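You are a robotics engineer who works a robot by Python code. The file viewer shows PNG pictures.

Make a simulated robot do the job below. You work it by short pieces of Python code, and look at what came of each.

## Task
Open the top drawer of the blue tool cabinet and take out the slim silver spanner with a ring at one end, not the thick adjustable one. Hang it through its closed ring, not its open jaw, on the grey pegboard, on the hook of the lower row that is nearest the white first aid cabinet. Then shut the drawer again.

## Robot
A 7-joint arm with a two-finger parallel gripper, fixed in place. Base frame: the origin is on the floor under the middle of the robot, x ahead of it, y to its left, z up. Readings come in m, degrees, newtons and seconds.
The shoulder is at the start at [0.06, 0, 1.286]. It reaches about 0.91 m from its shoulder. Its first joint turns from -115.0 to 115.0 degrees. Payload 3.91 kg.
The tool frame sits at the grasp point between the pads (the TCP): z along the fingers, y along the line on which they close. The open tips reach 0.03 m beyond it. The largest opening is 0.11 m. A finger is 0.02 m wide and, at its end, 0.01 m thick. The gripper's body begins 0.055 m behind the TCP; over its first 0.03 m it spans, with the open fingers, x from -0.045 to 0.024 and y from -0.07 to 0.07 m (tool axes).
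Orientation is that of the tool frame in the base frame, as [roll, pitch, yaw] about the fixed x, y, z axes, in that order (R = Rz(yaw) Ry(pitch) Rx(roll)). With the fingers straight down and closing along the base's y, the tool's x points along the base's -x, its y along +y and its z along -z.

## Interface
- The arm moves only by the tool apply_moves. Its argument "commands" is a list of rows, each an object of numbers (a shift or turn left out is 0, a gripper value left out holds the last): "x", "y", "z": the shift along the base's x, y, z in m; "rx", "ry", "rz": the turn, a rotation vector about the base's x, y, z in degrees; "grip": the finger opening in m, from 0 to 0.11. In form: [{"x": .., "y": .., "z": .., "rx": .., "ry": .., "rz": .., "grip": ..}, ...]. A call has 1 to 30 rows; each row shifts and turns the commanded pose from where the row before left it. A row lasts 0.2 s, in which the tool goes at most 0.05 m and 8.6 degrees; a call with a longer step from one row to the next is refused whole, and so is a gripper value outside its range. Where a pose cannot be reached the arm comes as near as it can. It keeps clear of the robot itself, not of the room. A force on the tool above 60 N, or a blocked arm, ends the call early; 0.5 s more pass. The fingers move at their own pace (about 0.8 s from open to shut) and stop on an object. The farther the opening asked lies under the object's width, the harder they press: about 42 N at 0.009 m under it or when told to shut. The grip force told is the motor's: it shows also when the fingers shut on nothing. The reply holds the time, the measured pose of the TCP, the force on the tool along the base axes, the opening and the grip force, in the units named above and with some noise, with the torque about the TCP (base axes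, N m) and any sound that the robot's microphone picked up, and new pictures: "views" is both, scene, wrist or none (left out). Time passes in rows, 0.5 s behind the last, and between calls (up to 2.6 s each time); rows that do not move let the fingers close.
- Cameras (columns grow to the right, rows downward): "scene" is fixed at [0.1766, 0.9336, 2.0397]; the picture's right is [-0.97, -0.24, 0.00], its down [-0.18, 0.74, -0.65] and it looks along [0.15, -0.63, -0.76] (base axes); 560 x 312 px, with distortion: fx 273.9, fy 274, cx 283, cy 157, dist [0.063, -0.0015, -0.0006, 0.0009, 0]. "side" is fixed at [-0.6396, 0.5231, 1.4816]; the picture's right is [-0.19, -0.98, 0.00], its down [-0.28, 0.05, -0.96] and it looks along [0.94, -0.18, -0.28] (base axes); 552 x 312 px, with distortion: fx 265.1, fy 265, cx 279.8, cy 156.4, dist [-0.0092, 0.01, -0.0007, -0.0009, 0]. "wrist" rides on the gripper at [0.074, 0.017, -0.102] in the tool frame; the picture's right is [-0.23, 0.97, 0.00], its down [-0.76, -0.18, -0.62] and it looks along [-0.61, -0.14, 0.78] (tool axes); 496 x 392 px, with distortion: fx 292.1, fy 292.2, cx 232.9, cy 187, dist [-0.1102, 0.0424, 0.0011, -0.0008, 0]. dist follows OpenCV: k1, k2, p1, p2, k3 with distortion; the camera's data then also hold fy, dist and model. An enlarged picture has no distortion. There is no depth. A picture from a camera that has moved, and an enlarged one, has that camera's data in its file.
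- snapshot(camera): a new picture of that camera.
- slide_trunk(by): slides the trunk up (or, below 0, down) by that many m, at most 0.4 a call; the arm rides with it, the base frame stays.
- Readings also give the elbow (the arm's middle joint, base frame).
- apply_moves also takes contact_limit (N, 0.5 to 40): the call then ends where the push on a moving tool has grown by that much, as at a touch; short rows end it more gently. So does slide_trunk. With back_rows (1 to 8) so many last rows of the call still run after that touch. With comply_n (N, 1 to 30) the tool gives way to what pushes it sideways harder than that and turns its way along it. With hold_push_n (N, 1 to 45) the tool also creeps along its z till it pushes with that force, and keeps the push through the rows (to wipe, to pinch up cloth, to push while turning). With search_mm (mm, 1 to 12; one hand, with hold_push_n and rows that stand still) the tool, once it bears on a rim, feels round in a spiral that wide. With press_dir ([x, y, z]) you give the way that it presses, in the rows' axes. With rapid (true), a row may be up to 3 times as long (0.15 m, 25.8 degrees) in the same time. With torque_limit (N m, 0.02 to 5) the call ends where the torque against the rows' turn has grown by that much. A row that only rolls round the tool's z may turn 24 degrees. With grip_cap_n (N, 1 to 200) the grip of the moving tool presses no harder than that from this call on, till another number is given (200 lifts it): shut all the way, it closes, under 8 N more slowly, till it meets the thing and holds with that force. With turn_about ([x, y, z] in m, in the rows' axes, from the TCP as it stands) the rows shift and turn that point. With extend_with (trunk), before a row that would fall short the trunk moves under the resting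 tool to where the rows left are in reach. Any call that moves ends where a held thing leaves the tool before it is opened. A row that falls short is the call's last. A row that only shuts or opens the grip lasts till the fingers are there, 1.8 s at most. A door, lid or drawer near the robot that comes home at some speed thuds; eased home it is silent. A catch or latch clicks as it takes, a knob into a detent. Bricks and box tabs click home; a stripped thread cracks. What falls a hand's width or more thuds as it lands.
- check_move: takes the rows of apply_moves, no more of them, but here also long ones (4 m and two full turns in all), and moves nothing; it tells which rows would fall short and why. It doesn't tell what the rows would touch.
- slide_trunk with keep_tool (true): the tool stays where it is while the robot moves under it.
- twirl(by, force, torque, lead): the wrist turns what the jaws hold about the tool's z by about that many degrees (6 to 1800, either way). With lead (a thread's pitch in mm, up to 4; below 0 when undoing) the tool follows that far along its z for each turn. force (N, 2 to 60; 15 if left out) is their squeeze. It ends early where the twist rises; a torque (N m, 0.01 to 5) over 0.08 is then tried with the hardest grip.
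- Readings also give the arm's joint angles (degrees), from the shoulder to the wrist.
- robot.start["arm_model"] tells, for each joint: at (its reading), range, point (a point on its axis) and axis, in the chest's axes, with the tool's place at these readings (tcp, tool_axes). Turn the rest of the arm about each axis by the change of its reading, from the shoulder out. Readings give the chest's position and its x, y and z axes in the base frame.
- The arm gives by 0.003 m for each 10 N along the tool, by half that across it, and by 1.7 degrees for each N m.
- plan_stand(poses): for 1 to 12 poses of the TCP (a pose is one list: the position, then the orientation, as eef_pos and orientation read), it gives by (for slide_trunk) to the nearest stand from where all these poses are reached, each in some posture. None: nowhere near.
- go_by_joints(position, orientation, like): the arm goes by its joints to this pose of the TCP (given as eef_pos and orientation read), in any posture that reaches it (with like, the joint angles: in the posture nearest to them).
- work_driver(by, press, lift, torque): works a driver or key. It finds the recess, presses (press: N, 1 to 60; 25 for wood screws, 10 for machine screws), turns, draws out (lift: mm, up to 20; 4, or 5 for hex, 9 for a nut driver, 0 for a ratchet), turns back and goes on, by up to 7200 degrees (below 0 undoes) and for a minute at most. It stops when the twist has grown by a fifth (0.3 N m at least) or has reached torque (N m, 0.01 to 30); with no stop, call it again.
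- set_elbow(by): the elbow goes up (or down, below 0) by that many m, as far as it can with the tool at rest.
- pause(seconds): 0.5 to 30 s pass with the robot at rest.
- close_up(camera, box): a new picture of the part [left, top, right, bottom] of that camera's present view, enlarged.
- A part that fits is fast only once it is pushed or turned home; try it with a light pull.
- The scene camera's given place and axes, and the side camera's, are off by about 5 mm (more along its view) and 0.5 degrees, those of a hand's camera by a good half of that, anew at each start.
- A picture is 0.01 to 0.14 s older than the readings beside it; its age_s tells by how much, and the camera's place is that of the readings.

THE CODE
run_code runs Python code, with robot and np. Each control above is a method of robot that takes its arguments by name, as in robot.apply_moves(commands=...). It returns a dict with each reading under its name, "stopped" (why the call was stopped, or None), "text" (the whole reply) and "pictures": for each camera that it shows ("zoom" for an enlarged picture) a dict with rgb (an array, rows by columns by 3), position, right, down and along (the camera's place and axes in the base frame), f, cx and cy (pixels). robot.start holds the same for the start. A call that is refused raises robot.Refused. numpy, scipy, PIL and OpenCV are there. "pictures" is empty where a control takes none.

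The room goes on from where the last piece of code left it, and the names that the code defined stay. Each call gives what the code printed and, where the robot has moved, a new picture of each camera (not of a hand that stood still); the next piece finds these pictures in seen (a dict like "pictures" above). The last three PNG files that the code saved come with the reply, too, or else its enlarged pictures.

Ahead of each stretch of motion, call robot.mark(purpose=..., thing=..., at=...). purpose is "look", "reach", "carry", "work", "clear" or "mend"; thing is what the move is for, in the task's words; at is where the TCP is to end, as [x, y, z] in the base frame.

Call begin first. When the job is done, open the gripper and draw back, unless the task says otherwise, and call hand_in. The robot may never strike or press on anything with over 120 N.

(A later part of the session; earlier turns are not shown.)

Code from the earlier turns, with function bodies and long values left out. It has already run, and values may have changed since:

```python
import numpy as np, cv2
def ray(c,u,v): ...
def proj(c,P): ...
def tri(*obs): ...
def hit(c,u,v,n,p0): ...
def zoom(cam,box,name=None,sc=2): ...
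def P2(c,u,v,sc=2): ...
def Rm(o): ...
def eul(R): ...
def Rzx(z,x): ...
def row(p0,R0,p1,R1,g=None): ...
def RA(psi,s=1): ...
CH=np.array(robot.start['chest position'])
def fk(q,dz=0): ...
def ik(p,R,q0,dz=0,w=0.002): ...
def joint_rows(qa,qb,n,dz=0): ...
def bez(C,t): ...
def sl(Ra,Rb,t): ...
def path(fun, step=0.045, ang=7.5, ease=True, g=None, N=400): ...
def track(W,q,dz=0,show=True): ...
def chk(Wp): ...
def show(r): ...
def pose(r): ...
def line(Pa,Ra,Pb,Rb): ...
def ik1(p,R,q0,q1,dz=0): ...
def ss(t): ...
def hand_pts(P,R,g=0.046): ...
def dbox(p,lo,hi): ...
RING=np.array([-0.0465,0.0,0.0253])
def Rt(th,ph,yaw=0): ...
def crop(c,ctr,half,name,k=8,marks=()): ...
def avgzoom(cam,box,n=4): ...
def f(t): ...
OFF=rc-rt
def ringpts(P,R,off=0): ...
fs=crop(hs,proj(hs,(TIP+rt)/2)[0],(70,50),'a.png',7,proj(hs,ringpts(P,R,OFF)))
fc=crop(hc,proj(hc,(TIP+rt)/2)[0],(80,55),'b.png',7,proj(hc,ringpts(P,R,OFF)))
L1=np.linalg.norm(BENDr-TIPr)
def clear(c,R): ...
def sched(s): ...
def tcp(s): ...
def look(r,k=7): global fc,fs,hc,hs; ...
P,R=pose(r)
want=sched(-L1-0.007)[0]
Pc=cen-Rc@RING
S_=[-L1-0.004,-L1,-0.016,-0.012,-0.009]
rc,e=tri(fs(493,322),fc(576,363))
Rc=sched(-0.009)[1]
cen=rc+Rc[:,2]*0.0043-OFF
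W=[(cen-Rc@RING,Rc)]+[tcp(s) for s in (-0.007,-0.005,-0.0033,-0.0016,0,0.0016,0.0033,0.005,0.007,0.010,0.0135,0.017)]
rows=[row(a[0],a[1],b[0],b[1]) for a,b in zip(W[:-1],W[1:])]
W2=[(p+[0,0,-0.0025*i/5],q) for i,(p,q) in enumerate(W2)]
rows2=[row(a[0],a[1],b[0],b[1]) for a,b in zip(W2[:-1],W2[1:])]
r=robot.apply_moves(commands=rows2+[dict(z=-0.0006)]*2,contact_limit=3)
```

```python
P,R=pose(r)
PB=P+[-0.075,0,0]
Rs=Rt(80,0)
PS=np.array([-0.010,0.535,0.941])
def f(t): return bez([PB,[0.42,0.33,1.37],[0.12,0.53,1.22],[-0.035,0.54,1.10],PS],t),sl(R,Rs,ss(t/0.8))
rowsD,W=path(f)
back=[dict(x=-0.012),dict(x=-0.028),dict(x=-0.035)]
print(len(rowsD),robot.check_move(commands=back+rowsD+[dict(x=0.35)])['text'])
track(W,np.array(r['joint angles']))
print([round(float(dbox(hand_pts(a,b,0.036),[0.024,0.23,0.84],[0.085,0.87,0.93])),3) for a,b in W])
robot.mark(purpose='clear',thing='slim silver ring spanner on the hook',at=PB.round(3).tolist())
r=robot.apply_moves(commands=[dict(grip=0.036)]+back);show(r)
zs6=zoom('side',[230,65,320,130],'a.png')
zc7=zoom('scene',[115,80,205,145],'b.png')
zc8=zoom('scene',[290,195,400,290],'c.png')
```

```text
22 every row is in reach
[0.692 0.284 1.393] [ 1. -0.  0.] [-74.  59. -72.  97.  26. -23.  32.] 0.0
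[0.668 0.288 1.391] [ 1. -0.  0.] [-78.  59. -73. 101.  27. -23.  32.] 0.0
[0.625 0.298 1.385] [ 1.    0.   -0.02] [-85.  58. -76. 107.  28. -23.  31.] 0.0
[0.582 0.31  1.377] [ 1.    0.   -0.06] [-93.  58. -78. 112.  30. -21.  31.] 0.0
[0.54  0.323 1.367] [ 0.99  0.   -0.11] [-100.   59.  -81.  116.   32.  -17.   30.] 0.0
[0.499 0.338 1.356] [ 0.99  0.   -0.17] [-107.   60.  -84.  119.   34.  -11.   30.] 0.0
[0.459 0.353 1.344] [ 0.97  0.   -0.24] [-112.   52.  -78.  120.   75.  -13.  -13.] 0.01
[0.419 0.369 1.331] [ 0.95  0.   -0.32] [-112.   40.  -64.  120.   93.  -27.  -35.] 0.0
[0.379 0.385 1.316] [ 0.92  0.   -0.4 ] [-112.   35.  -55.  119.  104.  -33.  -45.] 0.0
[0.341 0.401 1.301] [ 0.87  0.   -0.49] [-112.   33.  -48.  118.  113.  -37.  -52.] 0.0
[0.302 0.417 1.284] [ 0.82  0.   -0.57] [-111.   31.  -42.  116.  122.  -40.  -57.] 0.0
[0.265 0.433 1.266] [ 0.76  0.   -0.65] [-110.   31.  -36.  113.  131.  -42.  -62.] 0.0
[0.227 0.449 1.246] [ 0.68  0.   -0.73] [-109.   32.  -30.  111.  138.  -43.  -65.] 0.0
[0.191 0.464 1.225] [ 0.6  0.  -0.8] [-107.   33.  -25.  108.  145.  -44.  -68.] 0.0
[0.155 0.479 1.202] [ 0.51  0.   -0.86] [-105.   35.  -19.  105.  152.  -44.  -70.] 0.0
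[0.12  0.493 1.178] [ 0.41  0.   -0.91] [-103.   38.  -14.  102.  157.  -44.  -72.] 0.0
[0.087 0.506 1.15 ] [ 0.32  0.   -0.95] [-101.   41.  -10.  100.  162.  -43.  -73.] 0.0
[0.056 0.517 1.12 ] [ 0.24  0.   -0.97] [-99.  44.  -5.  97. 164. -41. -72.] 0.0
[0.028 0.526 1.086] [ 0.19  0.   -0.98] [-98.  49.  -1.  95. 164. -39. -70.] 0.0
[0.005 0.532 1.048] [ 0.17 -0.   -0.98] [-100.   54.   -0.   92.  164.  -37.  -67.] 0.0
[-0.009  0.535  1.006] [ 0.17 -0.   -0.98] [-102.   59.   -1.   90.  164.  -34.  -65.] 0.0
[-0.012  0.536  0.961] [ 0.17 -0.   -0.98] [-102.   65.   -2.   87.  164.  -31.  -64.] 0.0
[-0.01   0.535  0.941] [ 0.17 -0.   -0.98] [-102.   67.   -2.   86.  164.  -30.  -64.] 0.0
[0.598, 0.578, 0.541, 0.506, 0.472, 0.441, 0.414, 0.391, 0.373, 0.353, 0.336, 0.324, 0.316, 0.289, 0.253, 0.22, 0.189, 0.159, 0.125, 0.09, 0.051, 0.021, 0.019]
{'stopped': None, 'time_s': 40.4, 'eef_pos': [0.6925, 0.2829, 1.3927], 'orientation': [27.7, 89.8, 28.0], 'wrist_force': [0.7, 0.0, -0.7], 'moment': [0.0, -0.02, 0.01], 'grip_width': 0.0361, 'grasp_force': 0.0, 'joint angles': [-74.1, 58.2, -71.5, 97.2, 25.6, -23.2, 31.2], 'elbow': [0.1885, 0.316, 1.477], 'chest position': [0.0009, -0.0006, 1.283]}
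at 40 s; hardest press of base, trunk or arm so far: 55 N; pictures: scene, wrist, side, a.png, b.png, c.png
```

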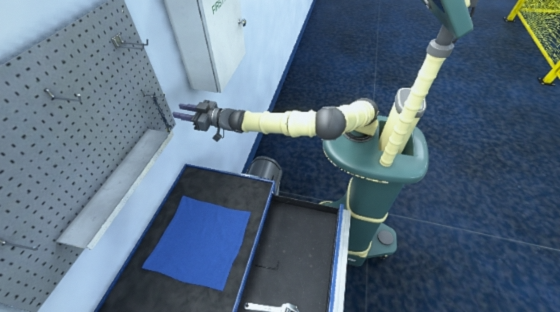

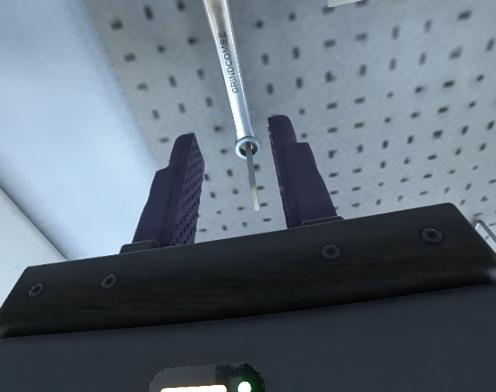

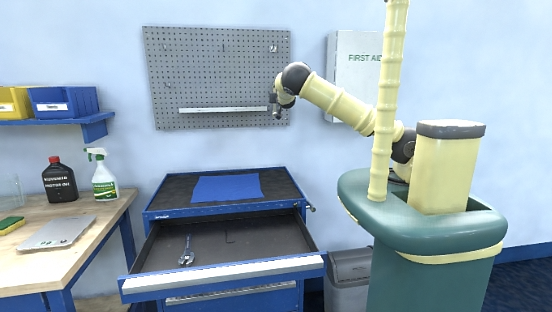

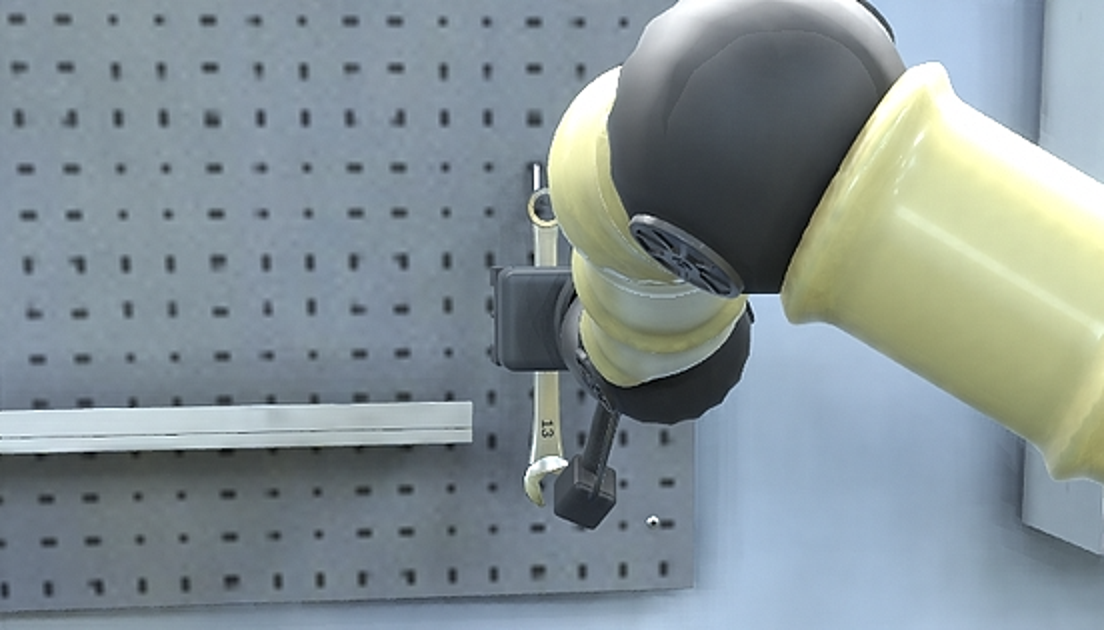

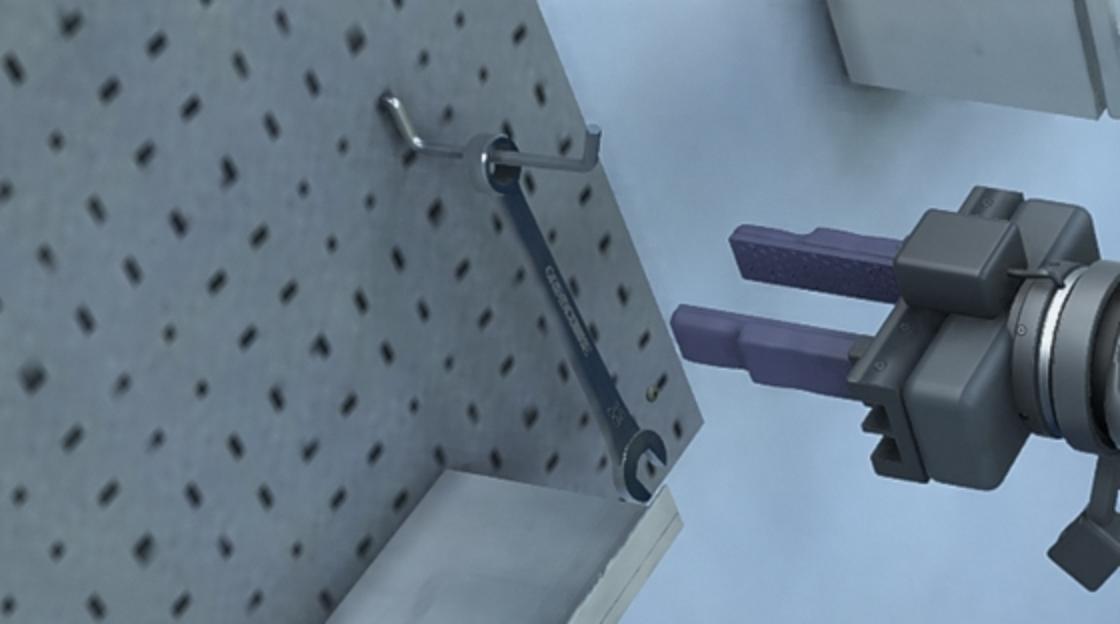

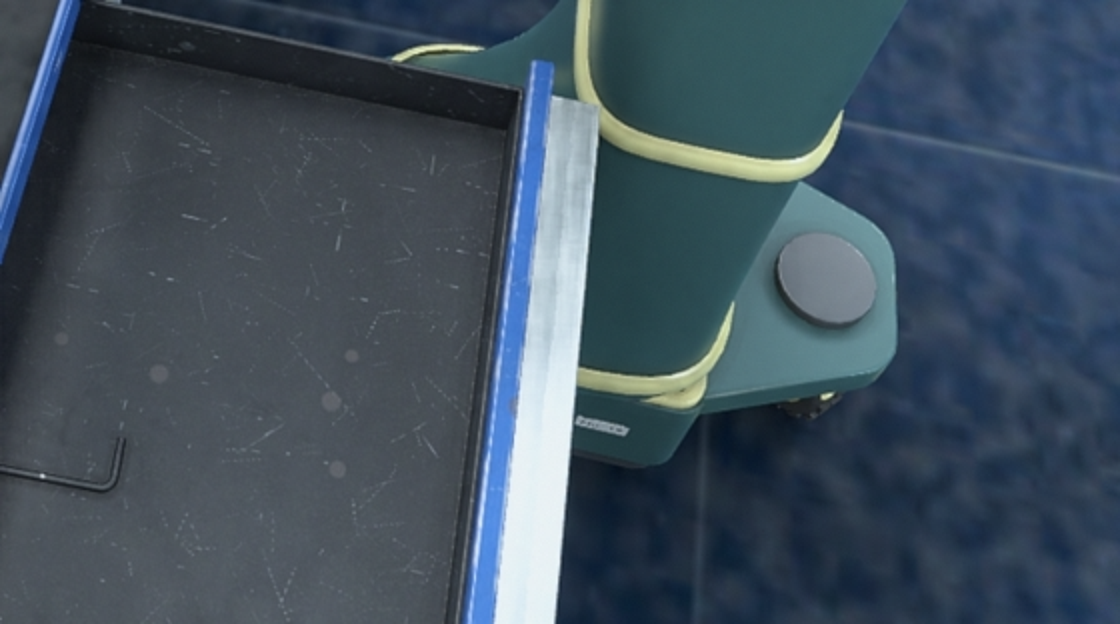

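```python
print(hit(*P2(zc8,566,500),[0,0,1],[0,0,0.926]),hit(*P2(zc8,598,106),[0,0,1],[0,0,0.926]))
P,R=pose(r);qn=np.array(r['joint angles']);dz=r['chest position'][2]-CH[2]
PS=np.array([-0.008,0.535,0.941])
Rs=Rt(82,0)
for mid,C in [((55,0,30),[[0.55,0.33,1.33],[0.22,0.58,1.18],[-0.035,0.55,1.09]]),((70,0,35),[[0.58,0.33,1.27],[0.22,0.58,1.12],[-0.035,0.55,1.09]])]:
    Rmid=Rt(*mid)
    def f(t):
        a=np.clip(t/0.85,0,1)
        return bez([P]+C+[PS],t),sl(sl(R,Rmid,min(1,a*1.0)),sl(Rmid,Rs,a),a)
    rowsD,W=path(f)
    print(mid,len(rowsD),robot.check_move(commands=rowsD+[dict(x=0.35)])['text'])
    track(W,qn,dz)
    print([round(float(min(dbox(hand_pts(a,b,0.036),[0.024,0.23,0.84],[0.085,0.87,0.93]),dbox(hand_pts(a,b,0.036),[0.39,0.2,0.],[0.86,0.89,0.97]),dbox(hand_pts(a,b,0.036),[0.73,0.33,1.29],[0.86,0.8,1.34]))),3) for a,b in W])
```

```text
[0.0238 0.5262 0.926 ] [0.0275 0.2566 0.926 ]
(55, 0, 30) 22 every row is in reach
[0.692 0.283 1.393] [1.   0.01 0.  ] [-74.  58. -71.  97.  26. -23.  31.] 0.0
[0.676 0.289 1.385] [ 1.    0.04 -0.06] [-76.  55. -69. 100.  22. -23.  30.] 0.0
[0.64  0.305 1.37 ] [ 0.98  0.08 -0.17] [-79.  49. -67. 104.  17. -20.  29.] 0.0
[0.603 0.323 1.353] [ 0.96  0.12 -0.27] [-84.  46. -65. 108.  15. -17.  27.] 0.0
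[0.567 0.342 1.337] [ 0.92  0.14 -0.36] [-89.  44. -65. 111.  15. -13.  27.] 0.0
[0.531 0.361 1.321] [ 0.89  0.16 -0.43] [-93.  43. -65. 112.  15.  -9.  27.] 0.0
[0.495 0.38  1.305] [ 0.85  0.17 -0.5 ] [-98.  43. -65. 114.  16.  -4.  27.] 0.0
[0.458 0.398 1.289] [ 0.81  0.18 -0.56] [-103.   43.  -65.  114.   17.    0.   28.] 0.0
[0.422 0.416 1.272] [ 0.77  0.18 -0.62] [-107.   44.  -65.  114.   18.    5.   30.] 0.0
[0.385 0.434 1.255] [ 0.72  0.18 -0.67] [-110.   45.  -65.  114.   20.    9.   32.] 0.0
[0.348 0.45  1.238] [ 0.68  0.17 -0.72] [-112.   44.  -60.  113.    9.   13.   46.] 0.0
[0.311 0.466 1.221] [ 0.63  0.17 -0.76] [-112.   42.  -54.  112.   -3.   17.   60.] 0.0
[0.273 0.481 1.203] [ 0.58  0.16 -0.8 ] [-112.   42.  -49.  110.   -6.   20.   67.] 0.0
[0.236 0.495 1.184] [ 0.53  0.14 -0.84] [-112.   43.  -44.  108.   -5.   24.   71.] 0.0
[0.199 0.508 1.165] [ 0.48  0.13 -0.87] [-112.   44.  -39.  105.   -4.   27.   74.] 0.0
[0.161 0.519 1.144] [ 0.42  0.11 -0.9 ] [-112.   46.  -35.  103.   -1.   29.   76.] 0.0
[0.124 0.528 1.122] [ 0.37  0.09 -0.93] [-112.   48.  -31.  100.    2.   32.   79.] 0.0
[0.088 0.536 1.098] [ 0.31  0.07 -0.95] [-112.   50.  -28.   97.    5.   34.   81.] 0.0
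[0.054 0.541 1.071] [ 0.24  0.04 -0.97] [-112.   53.  -25.   94.    9.   35.   83.] 0.0
[0.023 0.543 1.04 ] [ 0.17  0.01 -0.98] [-111.   57.  -21.   91.   13.   36.   86.] 0.0
[-0.     0.541  1.003] [ 0.14  0.   -0.99] [-111.   61.  -19.   89.   16.   34.   88.] 0.0
[-0.01   0.537  0.961] [ 0.14  0.   -0.99] [-112.   66.  -18.   88.   17.   31.   89.] 0.0
[-0.008  0.535  0.941] [ 0.14  0.   -0.99] [-111.   68.  -17.   87.   17.   29.   89.] 0.0
[0.047, 0.043, 0.066, 0.098, 0.127, 0.162, 0.199, 0.235, 0.273, 0.257, 0.241, 0.23, 0.226, 0.23, 0.233, 0.198, 0.165, 0.136, 0.109, 0.079, 0.046, 0.02, 0.018]
(70, 0, 35) 22 every row is in reach
[0.692 0.283 1.393] [1.   0.01 0.  ] [-74.  58. -71.  97.  26. -23.  31.] 0.0
[0.682 0.288 1.381] [ 1.    0.03 -0.06] [-75.  55. -69.  99.  22. -22.  31.] 0.0
[0.657 0.3   1.36 ] [ 0.98  0.08 -0.18] [-76.  51. -65. 102.  16. -20.  29.] 0.0
[0.626 0.316 1.337] [ 0.95  0.11 -0.29] [-79.  47. -62. 105.  13. -17.  28.] 0.0
[0.592 0.335 1.315] [ 0.91  0.14 -0.39] [-82.  44. -60. 108.  11. -13.  27.] 0.0
[0.558 0.353 1.294] [ 0.86  0.15 -0.48] [-85.  43. -58. 110.  11.  -8.  26.] 0.0
[0.522 0.372 1.275] [ 0.81  0.16 -0.56] [-88.  42. -57. 111.  11.  -4.  27.] 0.0
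[0.486 0.39  1.256] [ 0.76  0.16 -0.63] [-92.  42. -56. 112.  12.   0.  27.] 0.0
[0.45  0.408 1.238] [ 0.71  0.16 -0.69] [-95.  42. -55. 112.  13.   4.  29.] 0.0
[0.413 0.426 1.221] [ 0.66  0.16 -0.74] [-98.  43. -53. 112.  14.   8.  30.] 0.0
[0.375 0.443 1.204] [ 0.6   0.15 -0.78] [-101.   43.  -52.  111.   16.   12.   33.] 0.0
[0.338 0.459 1.188] [ 0.55  0.15 -0.82] [-104.   44.  -50.  110.   18.   16.   35.] 0.0
[0.299 0.475 1.172] [ 0.5   0.14 -0.86] [-106.   46.  -49.  109.   19.   20.   38.] 0.0
[0.26  0.489 1.155] [ 0.45  0.12 -0.89] [-109.   47.  -47.  107.   21.   23.   40.] 0.0
[0.221 0.502 1.139] [ 0.4   0.11 -0.91] [-111.   49.  -45.  105.   23.   27.   44.] 0.0
[0.182 0.514 1.122] [ 0.35  0.09 -0.93] [-112.   50.  -42.  103.   23.   30.   49.] 0.0
[0.143 0.525 1.104] [ 0.3   0.08 -0.95] [-112.   51.  -37.  100.   21.   32.   57.] 0.0
[0.104 0.533 1.085] [ 0.25  0.06 -0.97] [-112.   53.  -33.   97.   20.   33.   64.] 0.0
[0.066 0.539 1.063] [ 0.21  0.04 -0.98] [-112.   55.  -28.   94.   19.   35.   71.] 0.0
[0.03  0.542 1.037] [ 0.16  0.02 -0.99] [-112.   58.  -24.   91.   19.   36.   79.] 0.0
[0.002 0.542 1.003] [ 0.14 -0.   -0.99] [-112.   61.  -21.   89.   18.   35.   86.] 0.0
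[-0.01   0.537  0.961] [ 0.14 -0.   -0.99] [-112.   66.  -19.   88.   18.   31.   88.] 0.0
[-0.008  0.535  0.941] [ 0.14 -0.   -0.99] [-112.   68.  -18.   87.   18.   29.   88.] 0.0
[0.047, 0.037, 0.048, 0.077, 0.103, 0.135, 0.172, 0.211, 0.239, 0.221, 0.204, 0.192, 0.187, 0.191, 0.202, 0.184, 0.151, 0.124, 0.101, 0.075, 0.045, 0.02, 0.018]
at 40 s; hardest press of base, trunk or arm so far: 55 N; pictures: scene, wrist, side
```

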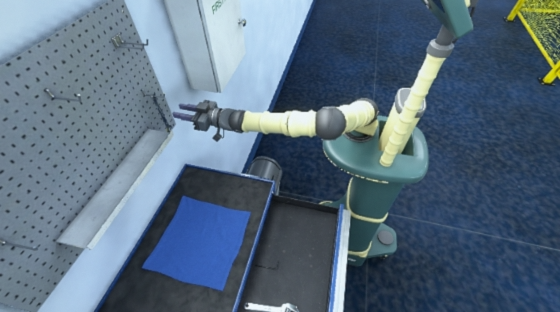

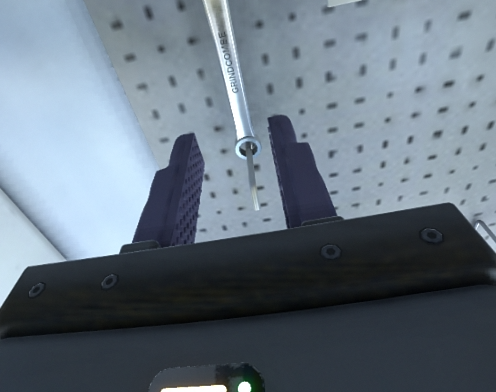

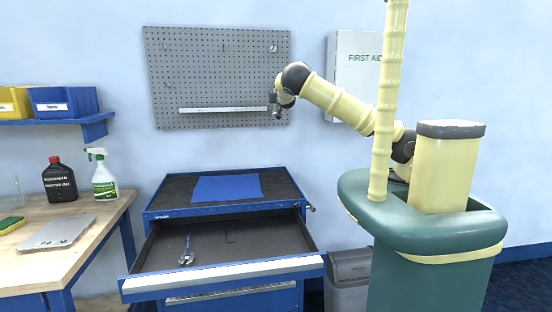

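```python
PU=np.array([-0.012,0.535,1.0])
for q1 in (-92,-86):
    qg,e=ik1(PU,Rs,np.array([-90,60,10,90,-10,33,95.]),q1,dz);print(qg.round(0),e)
    for t in np.linspace(0,1,13):
        a,b,pts=fk(qn+(qg-qn)*t,dz);l=P+(PU-P)*np.clip((a-P)@(PU-P)/np.sum((PU-P)**2),0,1)
        hp=hand_pts(a,b,0.036)
        print(round(t,2),a.round(3),b[:,2].round(2),'off line',round(np.linalg.norm(a-l),3),'clear',round(float(min(dbox(hp,[0.024,0.23,0.84],[0.4,0.87,0.93]),dbox(hp,[0.39,0.2,0.],[0.86,0.89,0.97]),dbox(hp,[0.73,0.33,1.29],[0.86,0.8,1.34]),dbox(hp,[0.74,0.26,1.26],[0.86,0.3,1.47]))),3))
```

```text
[-92.  60.  13.  90. -34.  37. 127.] 0.00010580860758248828
0.0 [0.691 0.281 1.393] [1. 0. 0.] off line 0.003 clear 0.021
0.08 [0.669 0.335 1.322] [ 0.98  0.08 -0.18] off line 0.061 clear 0.031
0.17 [0.634 0.387 1.255] [ 0.92  0.15 -0.35] off line 0.112 clear 0.074
0.25 [0.587 0.432 1.195] [ 0.84  0.2  -0.5 ] off line 0.149 clear 0.15
0.33 [0.529 0.472 1.142] [ 0.74  0.23 -0.63] off line 0.173 clear 0.138
0.42 [0.465 0.503 1.096] [ 0.63  0.23 -0.74] off line 0.183 clear 0.09
0.5 [0.395 0.527 1.06 ] [ 0.52  0.22 -0.83] off line 0.181 clear 0.052
0.58 [0.324 0.543 1.031] [ 0.41  0.2  -0.89] off line 0.168 clear 0.055
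0.67 [0.252 0.552 1.011] [ 0.32  0.16 -0.93] off line 0.147 clear 0.045
0.75 [0.181 0.554 0.999] [ 0.25  0.11 -0.96] off line 0.117 clear 0.034
0.83 [0.113 0.552 0.993] [ 0.2   0.07 -0.98] off line 0.082 clear 0.03
0.92 [0.049 0.545 0.994] [ 0.16  0.03 -0.99] off line 0.043 clear 0.032
1.0 [-0.012  0.535  1.   ] [ 0.14 -0.   -0.99] off line 0.0 clear 0.047
[-86.  62.  23.  90. -45.  41. 135.] 0.0001343727568945346
0.0 [0.691 0.281 1.393] [1. 0. 0.] off line 0.003 clear 0.021
0.08 [0.67  0.335 1.313] [ 0.98  0.08 -0.2 ] off line 0.067 clear 0.031
0.17 [0.633 0.385 1.239] [ 0.91  0.14 -0.39] off line 0.121 clear 0.084
0.25 [0.583 0.428 1.172] [ 0.81  0.19 -0.55] off line 0.16 clear 0.169
0.33 [0.523 0.465 1.115] [ 0.7   0.2  -0.69] off line 0.183 clear 0.111
0.42 [0.455 0.494 1.068] [ 0.58  0.2  -0.79] off line 0.192 clear 0.062
0.5 [0.384 0.515 1.032] [ 0.46  0.18 -0.87] off line 0.187 clear 0.025
0.58 [0.312 0.529 1.006] [ 0.36  0.14 -0.92] off line 0.172 clear 0.04
0.67 [0.24  0.537 0.989] [ 0.28  0.1  -0.96] off line 0.148 clear 0.024
0.75 [0.172 0.541 0.981] [ 0.22  0.06 -0.97] off line 0.117 clear 0.018
0.83 [0.106 0.541 0.981] [ 0.17  0.02 -0.98] off line 0.082 clear 0.019
0.92 [0.045 0.538 0.987] [ 0.15  0.   -0.99] off line 0.042 clear 0.026
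1.0 [-0.012  0.535  1.   ] [ 0.14 -0.   -0.99] off line 0.0 clear 0.047
at 40 s; hardest press of base, trunk or arm so far: 55 N; pictures: none, as the robot has not moved
```

```python
PU=np.array([0.015,0.53,1.08])
qg,e=ik1(PU,Rs,np.array([-88,52,10,95,-20,40,110.]),-86,dz);print(qg.round(0),e)
cl=[];ol=[]
for t in np.linspace(0,1,21):
    a,b,pts=fk(qn+(qg-qn)*t,dz);l=P+(PU-P)*np.clip((a-P)@(PU-P)/np.sum((PU-P)**2),0,1)
    hp=hand_pts(a,b,0.036);ol.append(np.linalg.norm(a-l))
    cl.append(min(dbox(hp,[0.024,0.23,0.84],[0.4,0.87,0.93]),dbox(hp,[0.39,0.2,0.],[0.86,0.89,0.97]),dbox(hp,[0.73,0.33,1.29],[0.86,0.8,1.34]),dbox(hp,[0.78,0.26,1.26],[0.86,0.3,1.47])))
print(np.round(cl,3),max(ol))
g=lambda t:(bez([PU,[-0.015,0.532,1.04],[-0.016,0.535,0.96],PS],t),Rs)
rowsE,WE=path(g);track(WE+[(PS+[x,0,0],Rs) for x in (0.1,0.2,0.35)],qg,dz)
if min(cl)>0.025 and e<0.01:
    robot.mark(purpose='reach',thing='front of the open top drawer',at=PS.tolist())
    r=robot.go_by_joints(position=PU.tolist(),orientation=[float(a) for a in eul(Rs)],like=[float(a) for a in qg]);show(r)
```

```text
[-86.  51.  18.  94. -33.  43. 123.] 4.5739953262321513e-05
[0.048 0.022 0.036 0.058 0.098 0.144 0.167 0.138 0.114 0.093 0.076 0.07
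 0.082 0.089 0.086 0.086 0.088 0.093 0.1   0.109 0.12 ] 0.18527123648215293
[0.015 0.53  1.08 ] [ 0.14  0.   -0.99] [-86.  51.  18.  94. -33.  43. 123.] 0.0
[0.005 0.531 1.063] [ 0.14  0.   -0.99] [-88.  53.  17.  93. -34.  42. 125.] 0.0
[-0.006  0.532  1.029] [ 0.14  0.   -0.99] [-90.  57.  16.  92. -35.  39. 127.] 0.0
[-0.012  0.534  0.993] [ 0.14  0.   -0.99] [-91.  61.  14.  90. -36.  37. 129.] 0.0
[-0.011  0.535  0.957] [ 0.14  0.   -0.99] [-92.  65.  13.  88. -37.  34. 130.] 0.0
[-0.008  0.535  0.941] [ 0.14  0.   -0.99] [-92.  67.  12.  87. -37.  33. 130.] 0.0
[0.092 0.535 0.941] [ 0.14  0.   -0.99] [-82.  66.  12.  89. -40.  31. 122.] 0.0
[0.192 0.535 0.941] [ 0.14  0.   -0.99] [-71.  67.  13.  87. -41.  31. 112.] 0.0
[0.342 0.535 0.941] [ 0.14  0.   -0.99] [-55.  72.  18.  73. -40.  38.  93.] 0.0
at 40 s; hardest press of base, trunk or arm so far: 55 N; pictures: none, as the robot has not moved
```

```python
robot.mark(purpose='reach',thing='front of the open top drawer',at=PS.tolist())
r=robot.go_by_joints(position=PU.tolist(),orientation=[float(a) for a in eul(Rs)],like=[float(a) for a in qg]);show(r)
P,R=pose(r)
if r['stopped'] is None and np.linalg.norm(P-PU)<0.006 and r['joint angles'][0]>-95:
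    g=lambda t:(bez([P,[-0.015,0.532,1.04],[-0.016,0.535,0.96],PS],t),sl(R,Rs,t))
    rowsE,WE=path(g)
    r=robot.apply_moves(commands=rowsE);show(r)
zs7=zoom('side',[170,240,290,312],'a.png')
zc8=zoom('scene',[310,230,400,290],'b.png')
```

```text
{'stopped': None, 'time_s': 44.0, 'eef_pos': [0.0151, 0.5308, 1.0803], 'orientation': [179.9, 8.2, 179.8], 'wrist_force': [-0.5, -0.6, -0.6], 'moment': [-0.01, 0.0, 0.02], 'grip_width': 0.0361, 'grasp_force': 0.0, 'joint angles': [-88.4, 50.0, 14.8, 94.0, -29.8, 42.1, 121.6], 'elbow': [0.059, 0.3195, 1.5064], 'chest position': [0.0005, -0.0006, 1.2831]}
{'stopped': None, 'time_s': 45.4, 'eef_pos': [-0.0076, 0.5335, 0.9399], 'orientation': [-179.7, 7.8, -179.7], 'wrist_force': [-0.1, -0.3, -0.9], 'moment': [0.02, -0.02, -0.04], 'grip_width': 0.0361, 'grasp_force': 0.1, 'joint angles': [-93.4, 66.9, 10.6, 87.3, -34.0, 32.1, 127.4], 'elbow': [0.0323, 0.3703, 1.4032], 'chest position': [-0.0001, 0.0009, 1.2839]}
at 45 s; hardest press of base, trunk or arm so far: 55 N; pictures: scene, wrist, side, a.png, b.png
```

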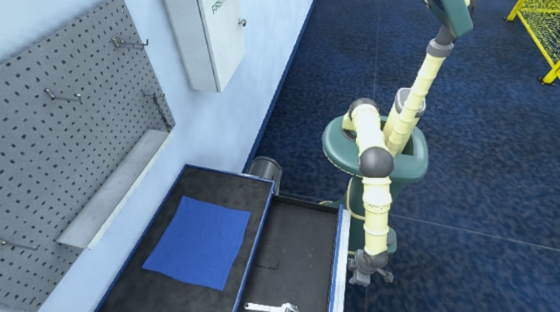

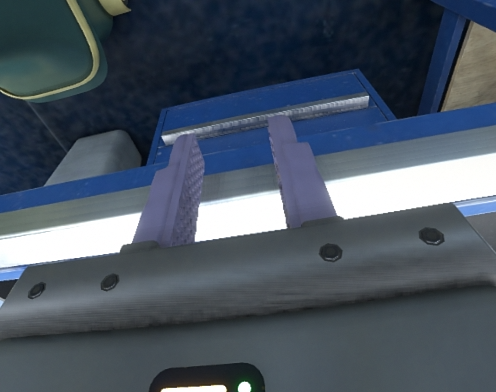

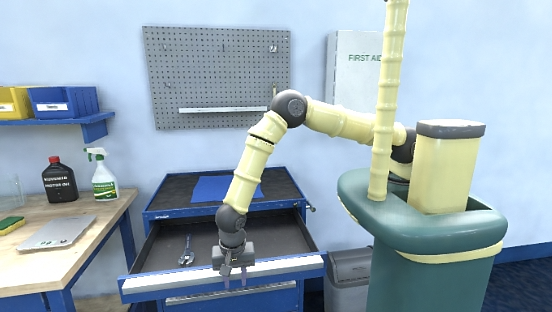

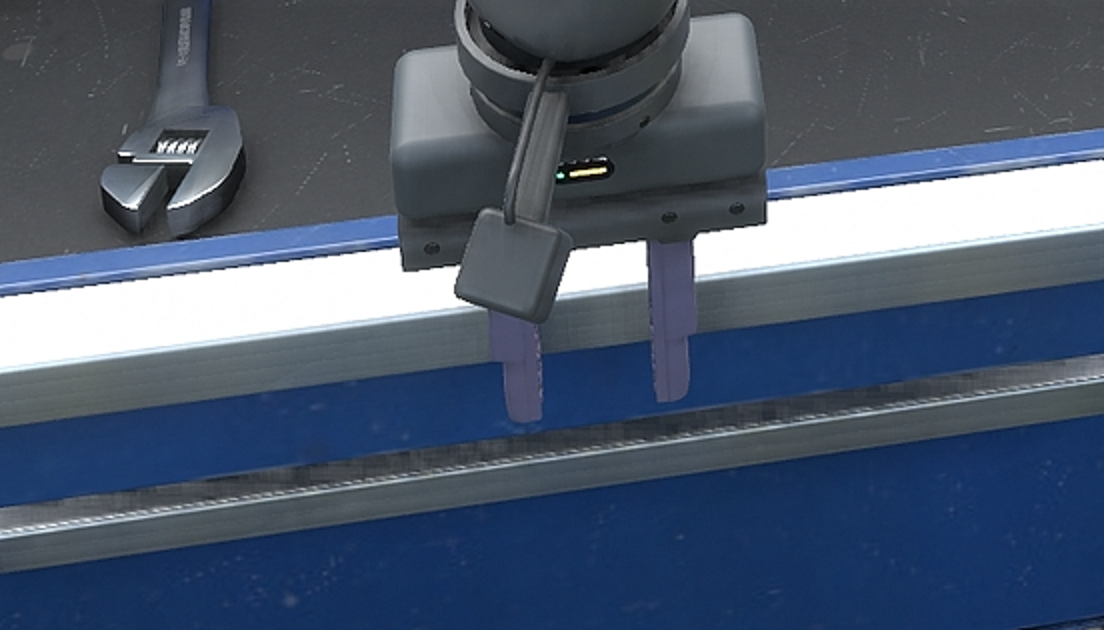

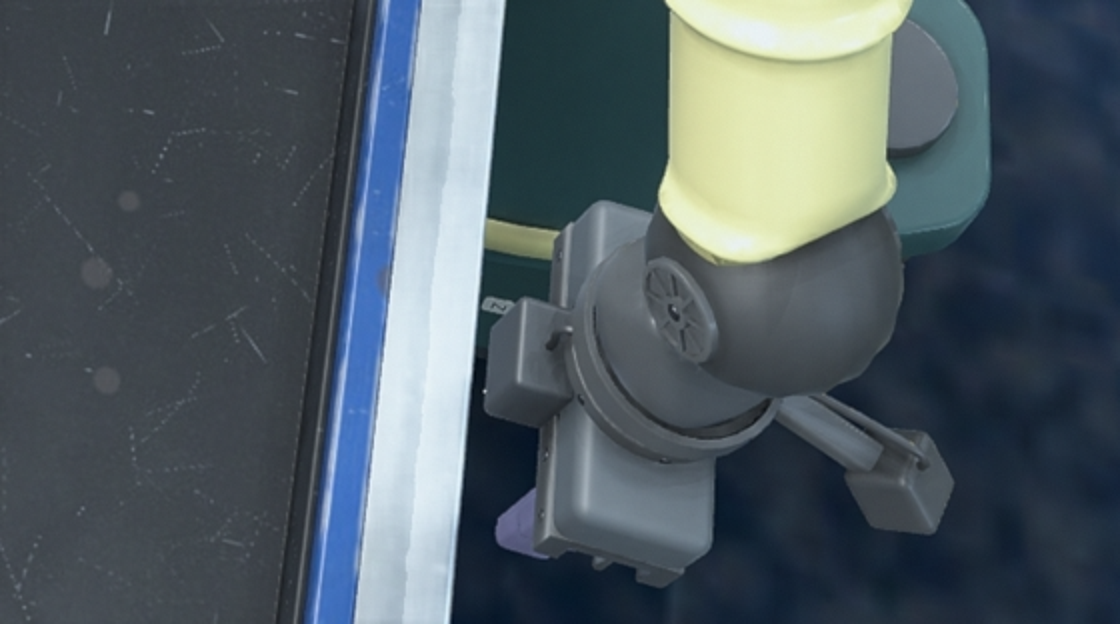

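```python
steps=[0.008,0.008,0.008,0.012,0.018]+[0.025]*9+[0.02,0.014,0.009,0.006]
print(sum(steps))
robot.mark(purpose='work',thing='top drawer of the blue tool cabinet (shut it)',at=[0.342,0.534,0.94])
r=robot.apply_moves(commands=[dict(x=s) for s in steps]);show(r)
if r['stopped'] is None:
    r=robot.apply_moves(commands=[dict(x=0.004)]*3+[dict(x=0.002)]*10,contact_limit=12);show(r);print(r['text'])
zs_d3=zoom('side',[250,185,340,236],'a.png')
zc_d3=zoom('scene',[230,165,320,216],'b.png')
zs_d4=zoom('side',[130,195,220,246],'c.png')
```

```text
0.328
{'stopped': None, 'time_s': 49.4, 'eef_pos': [0.3197, 0.5344, 0.9408], 'orientation': [-179.7, 7.5, -180.0], 'wrist_force': [-1.7, -0.3, -0.7], 'moment': [0.0, 0.08, -0.08], 'grip_width': 0.0361, 'grasp_force': 0.4, 'joint angles': [-57.8, 71.1, 15.6, 76.0, -38.1, 36.4, 94.1], 'elbow': [0.2543, 0.3255, 1.3763], 'chest position': [-0.0016, 0.0005, 1.2834]}
{'stopped': "stopped in row 12: the force on the tool changed by as much as was asked; the commanded pose now lies on the row's line, as far along as the tool got", 'time_s': 52.2, 'eef_pos': [0.3394, 0.5343, 0.9389], 'orientation': [-179.8, 7.2, 180.0], 'wrist_force': [-2.4, -0.1, 1.2], 'moment': [0.02, 0.06, -0.02], 'grip_width': 0.0359, 'grasp_force': 0.1, 'joint angles': [-55.7, 72.3, 16.3, 73.0, -37.3, 37.9, 90.6], 'elbow': [0.263, 0.3211, 1.3674], 'chest position': [-0.002, 0.0006, 1.2834]}
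  > heard: click
time_s: 52.2
eef_pos: [0.3394, 0.5343, 0.9389]
orientation: [-179.8, 7.2, 180.0]
wrist_force: [-2.4, -0.1, 1.2]
moment: [0.02, 0.06, -0.02]
grip_width: 0.0359
grasp_force: 0.1
joint angles: [-55.7, 72.3, 16.3, 73.0, -37.3, 37.9, 90.6]
elbow: [0.263, 0.3211, 1.3674]
joints allow a turn about the tool's z of: [140.0, -280.0]
trunk travel left (down, up): [-0.869, 0.121]
chest position: [-0.002, 0.0006, 1.2834]
chest axes: [[1.0, -0.0001, 0.0004], [0.0001, 1.0, -0.0001], [-0.0004, 0.0001, 1.0]]
heard: click
hardest press of base, trunk or arm so far: 55 N
stops so far: 1
stopped in row 12: the force on the tool changed by as much as was asked; the commanded pose now lies on the row's line, as far along as the tool got
at 52 s; hardest press of base, trunk or arm so far: 55 N; pictures: scene, wrist, side, a.png, b.png, c.png
```

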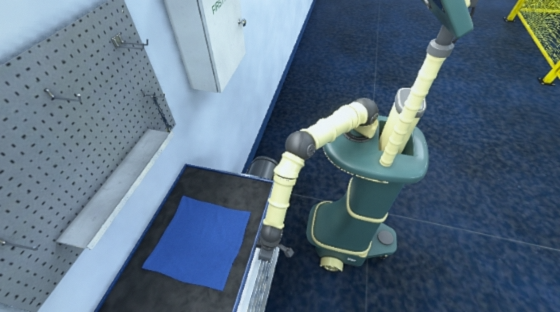

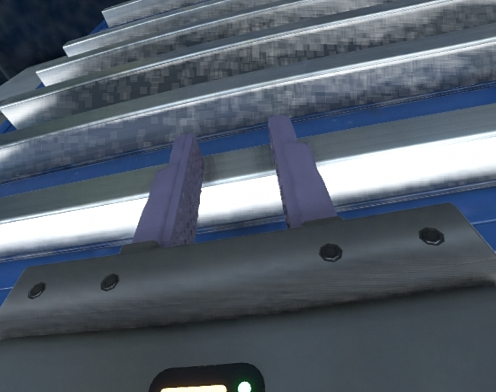

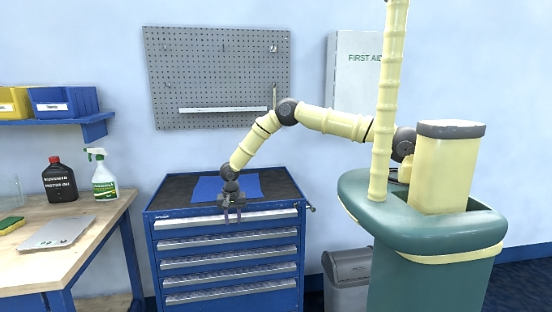

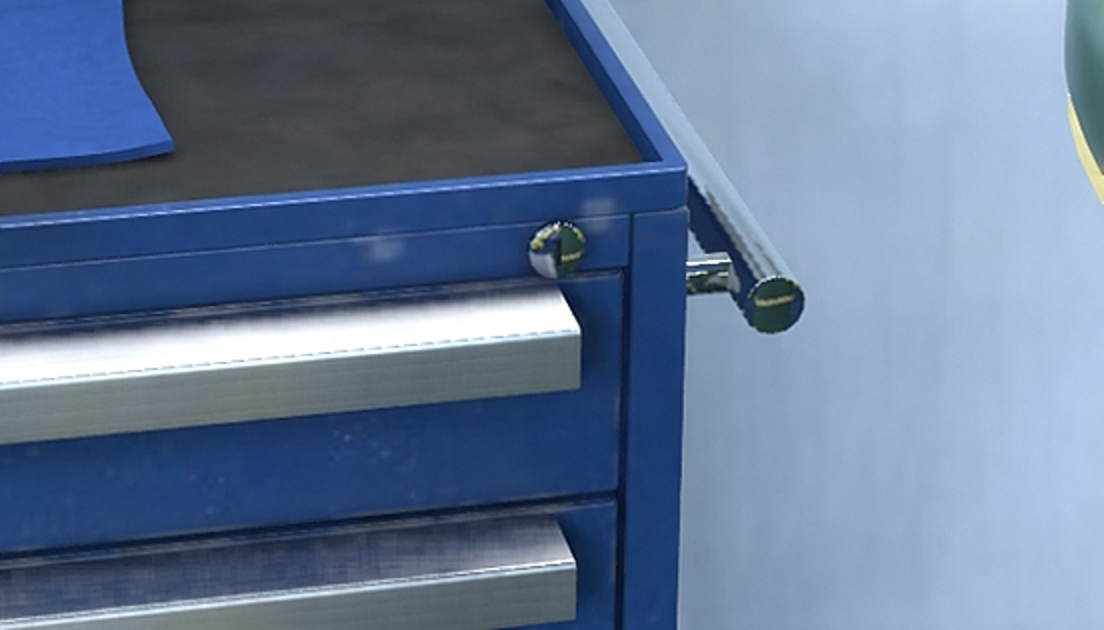

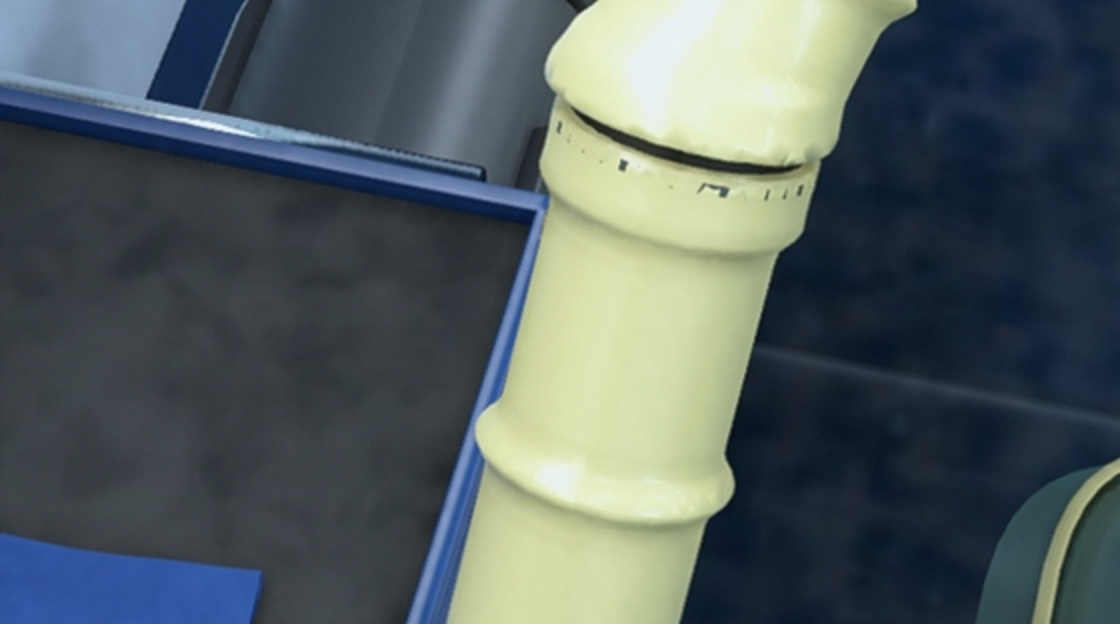

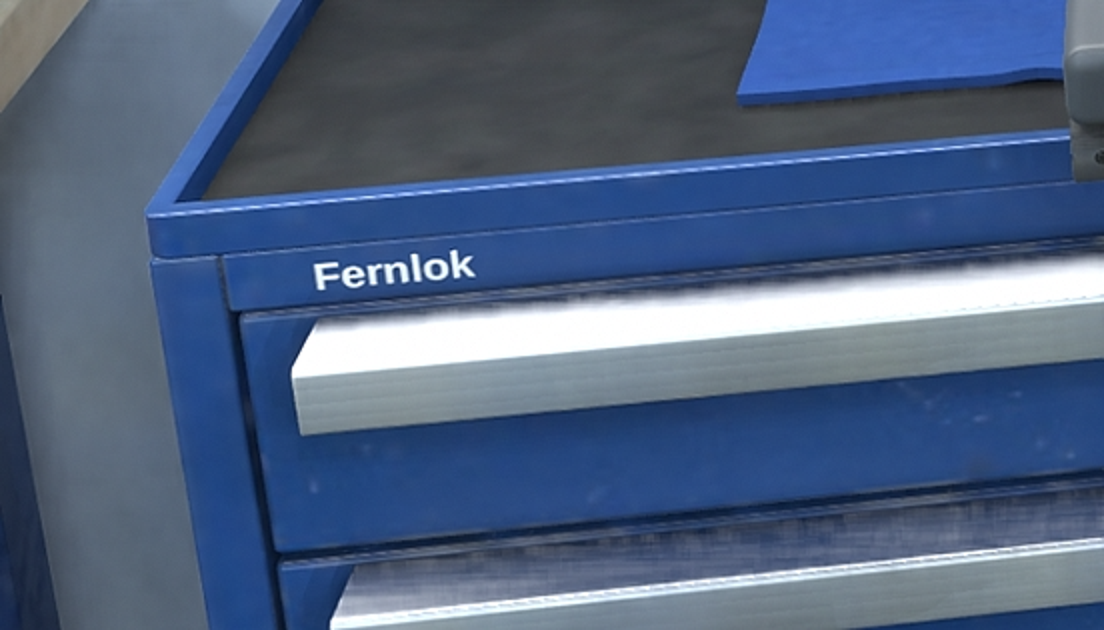

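```python
P,R=pose(r)
PE=np.array([0.24,0.52,1.06])
rows,W=path(lambda t:(bez([P,P+[-0.07,0,0.01],PE],t),R),g=lambda t:0.036+0.074*min(1,t*1.3))
robot.mark(purpose='clear',thing='shut top drawer',at=PE.tolist())
r=robot.apply_moves(commands=rows+[dict(grip=0.11)]);show(r)
a=zoom('side',[140,15,330,135],'a.png')
b=zoom('scene',[115,80,205,145],'b.png')
c=zoom('scene',[230,165,320,216],'c.png')
```

```text
{'stopped': None, 'time_s': 53.7, 'eef_pos': [0.2421, 0.5202, 1.0606], 'orientation': [179.9, 7.8, 180.0], 'wrist_force': [0.4, -0.8, 1.1], 'moment': [0.02, 0.02, -0.01], 'grip_width': 0.1098, 'grasp_force': 0.0, 'joint angles': [-62.5, 53.0, 17.1, 92.3, -35.0, 38.7, 100.8], 'elbow': [0.202, 0.3018, 1.4885], 'chest position': [0.0002, 0.0011, 1.2828]}
at 54 s; hardest press of base, trunk or arm so far: 55 N; pictures: scene, wrist, side, a.png, b.png, c.png
```

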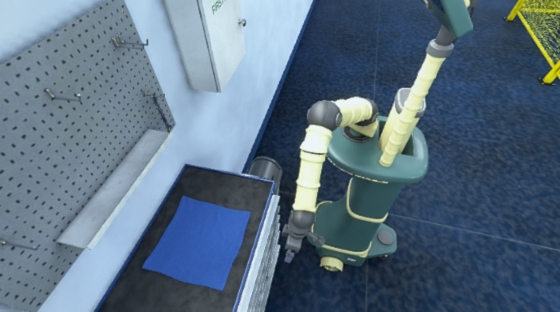

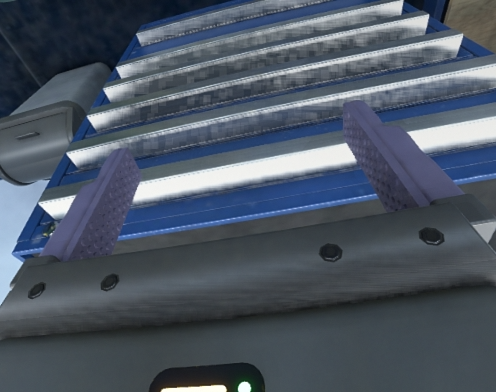

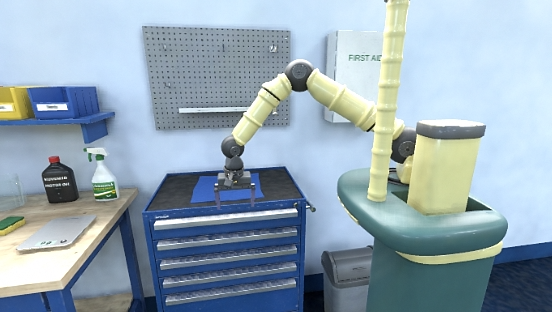

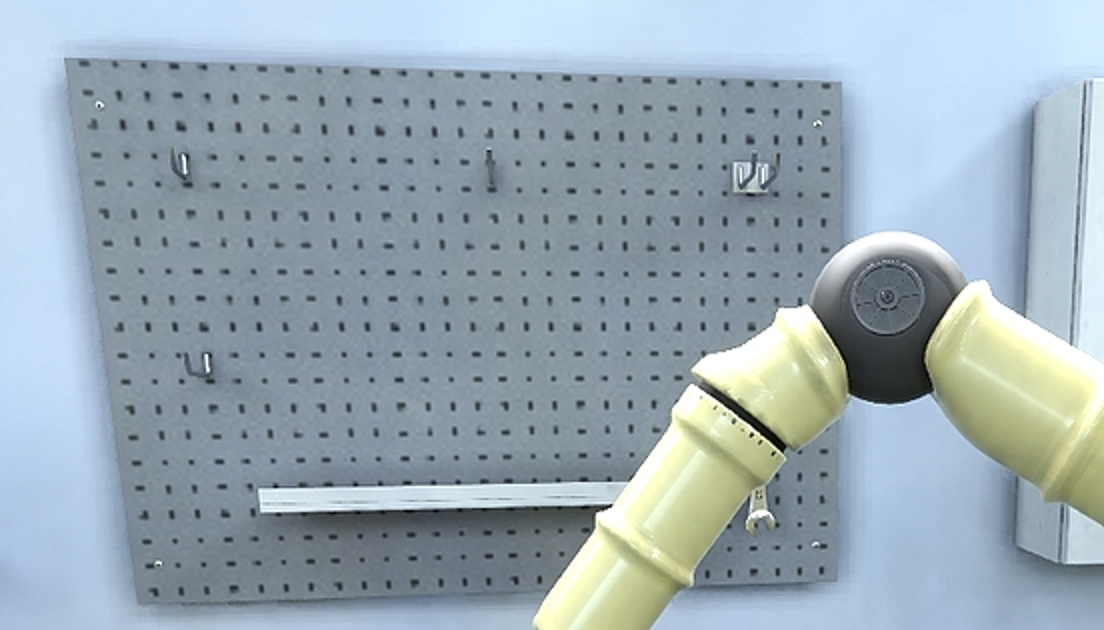

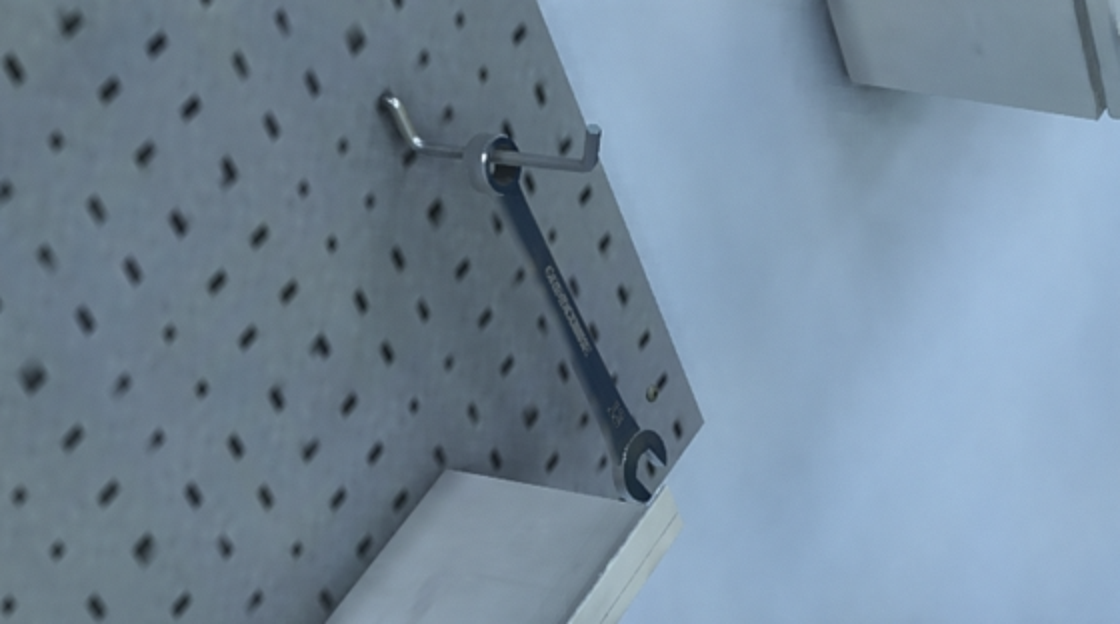

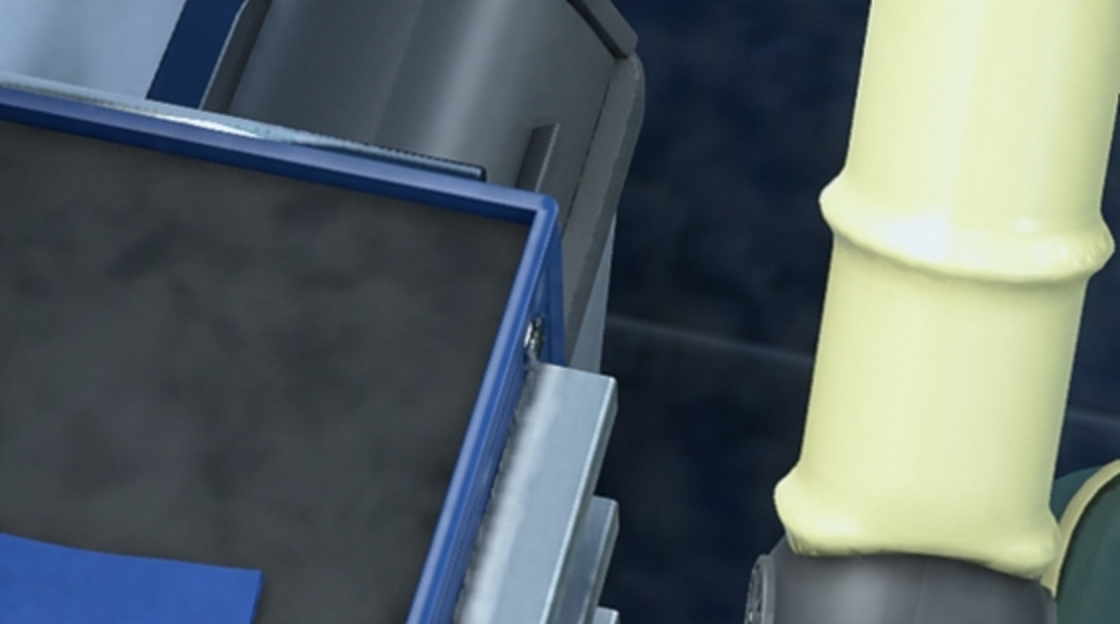

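Request:
hand_in()

```text
Handed in.
```

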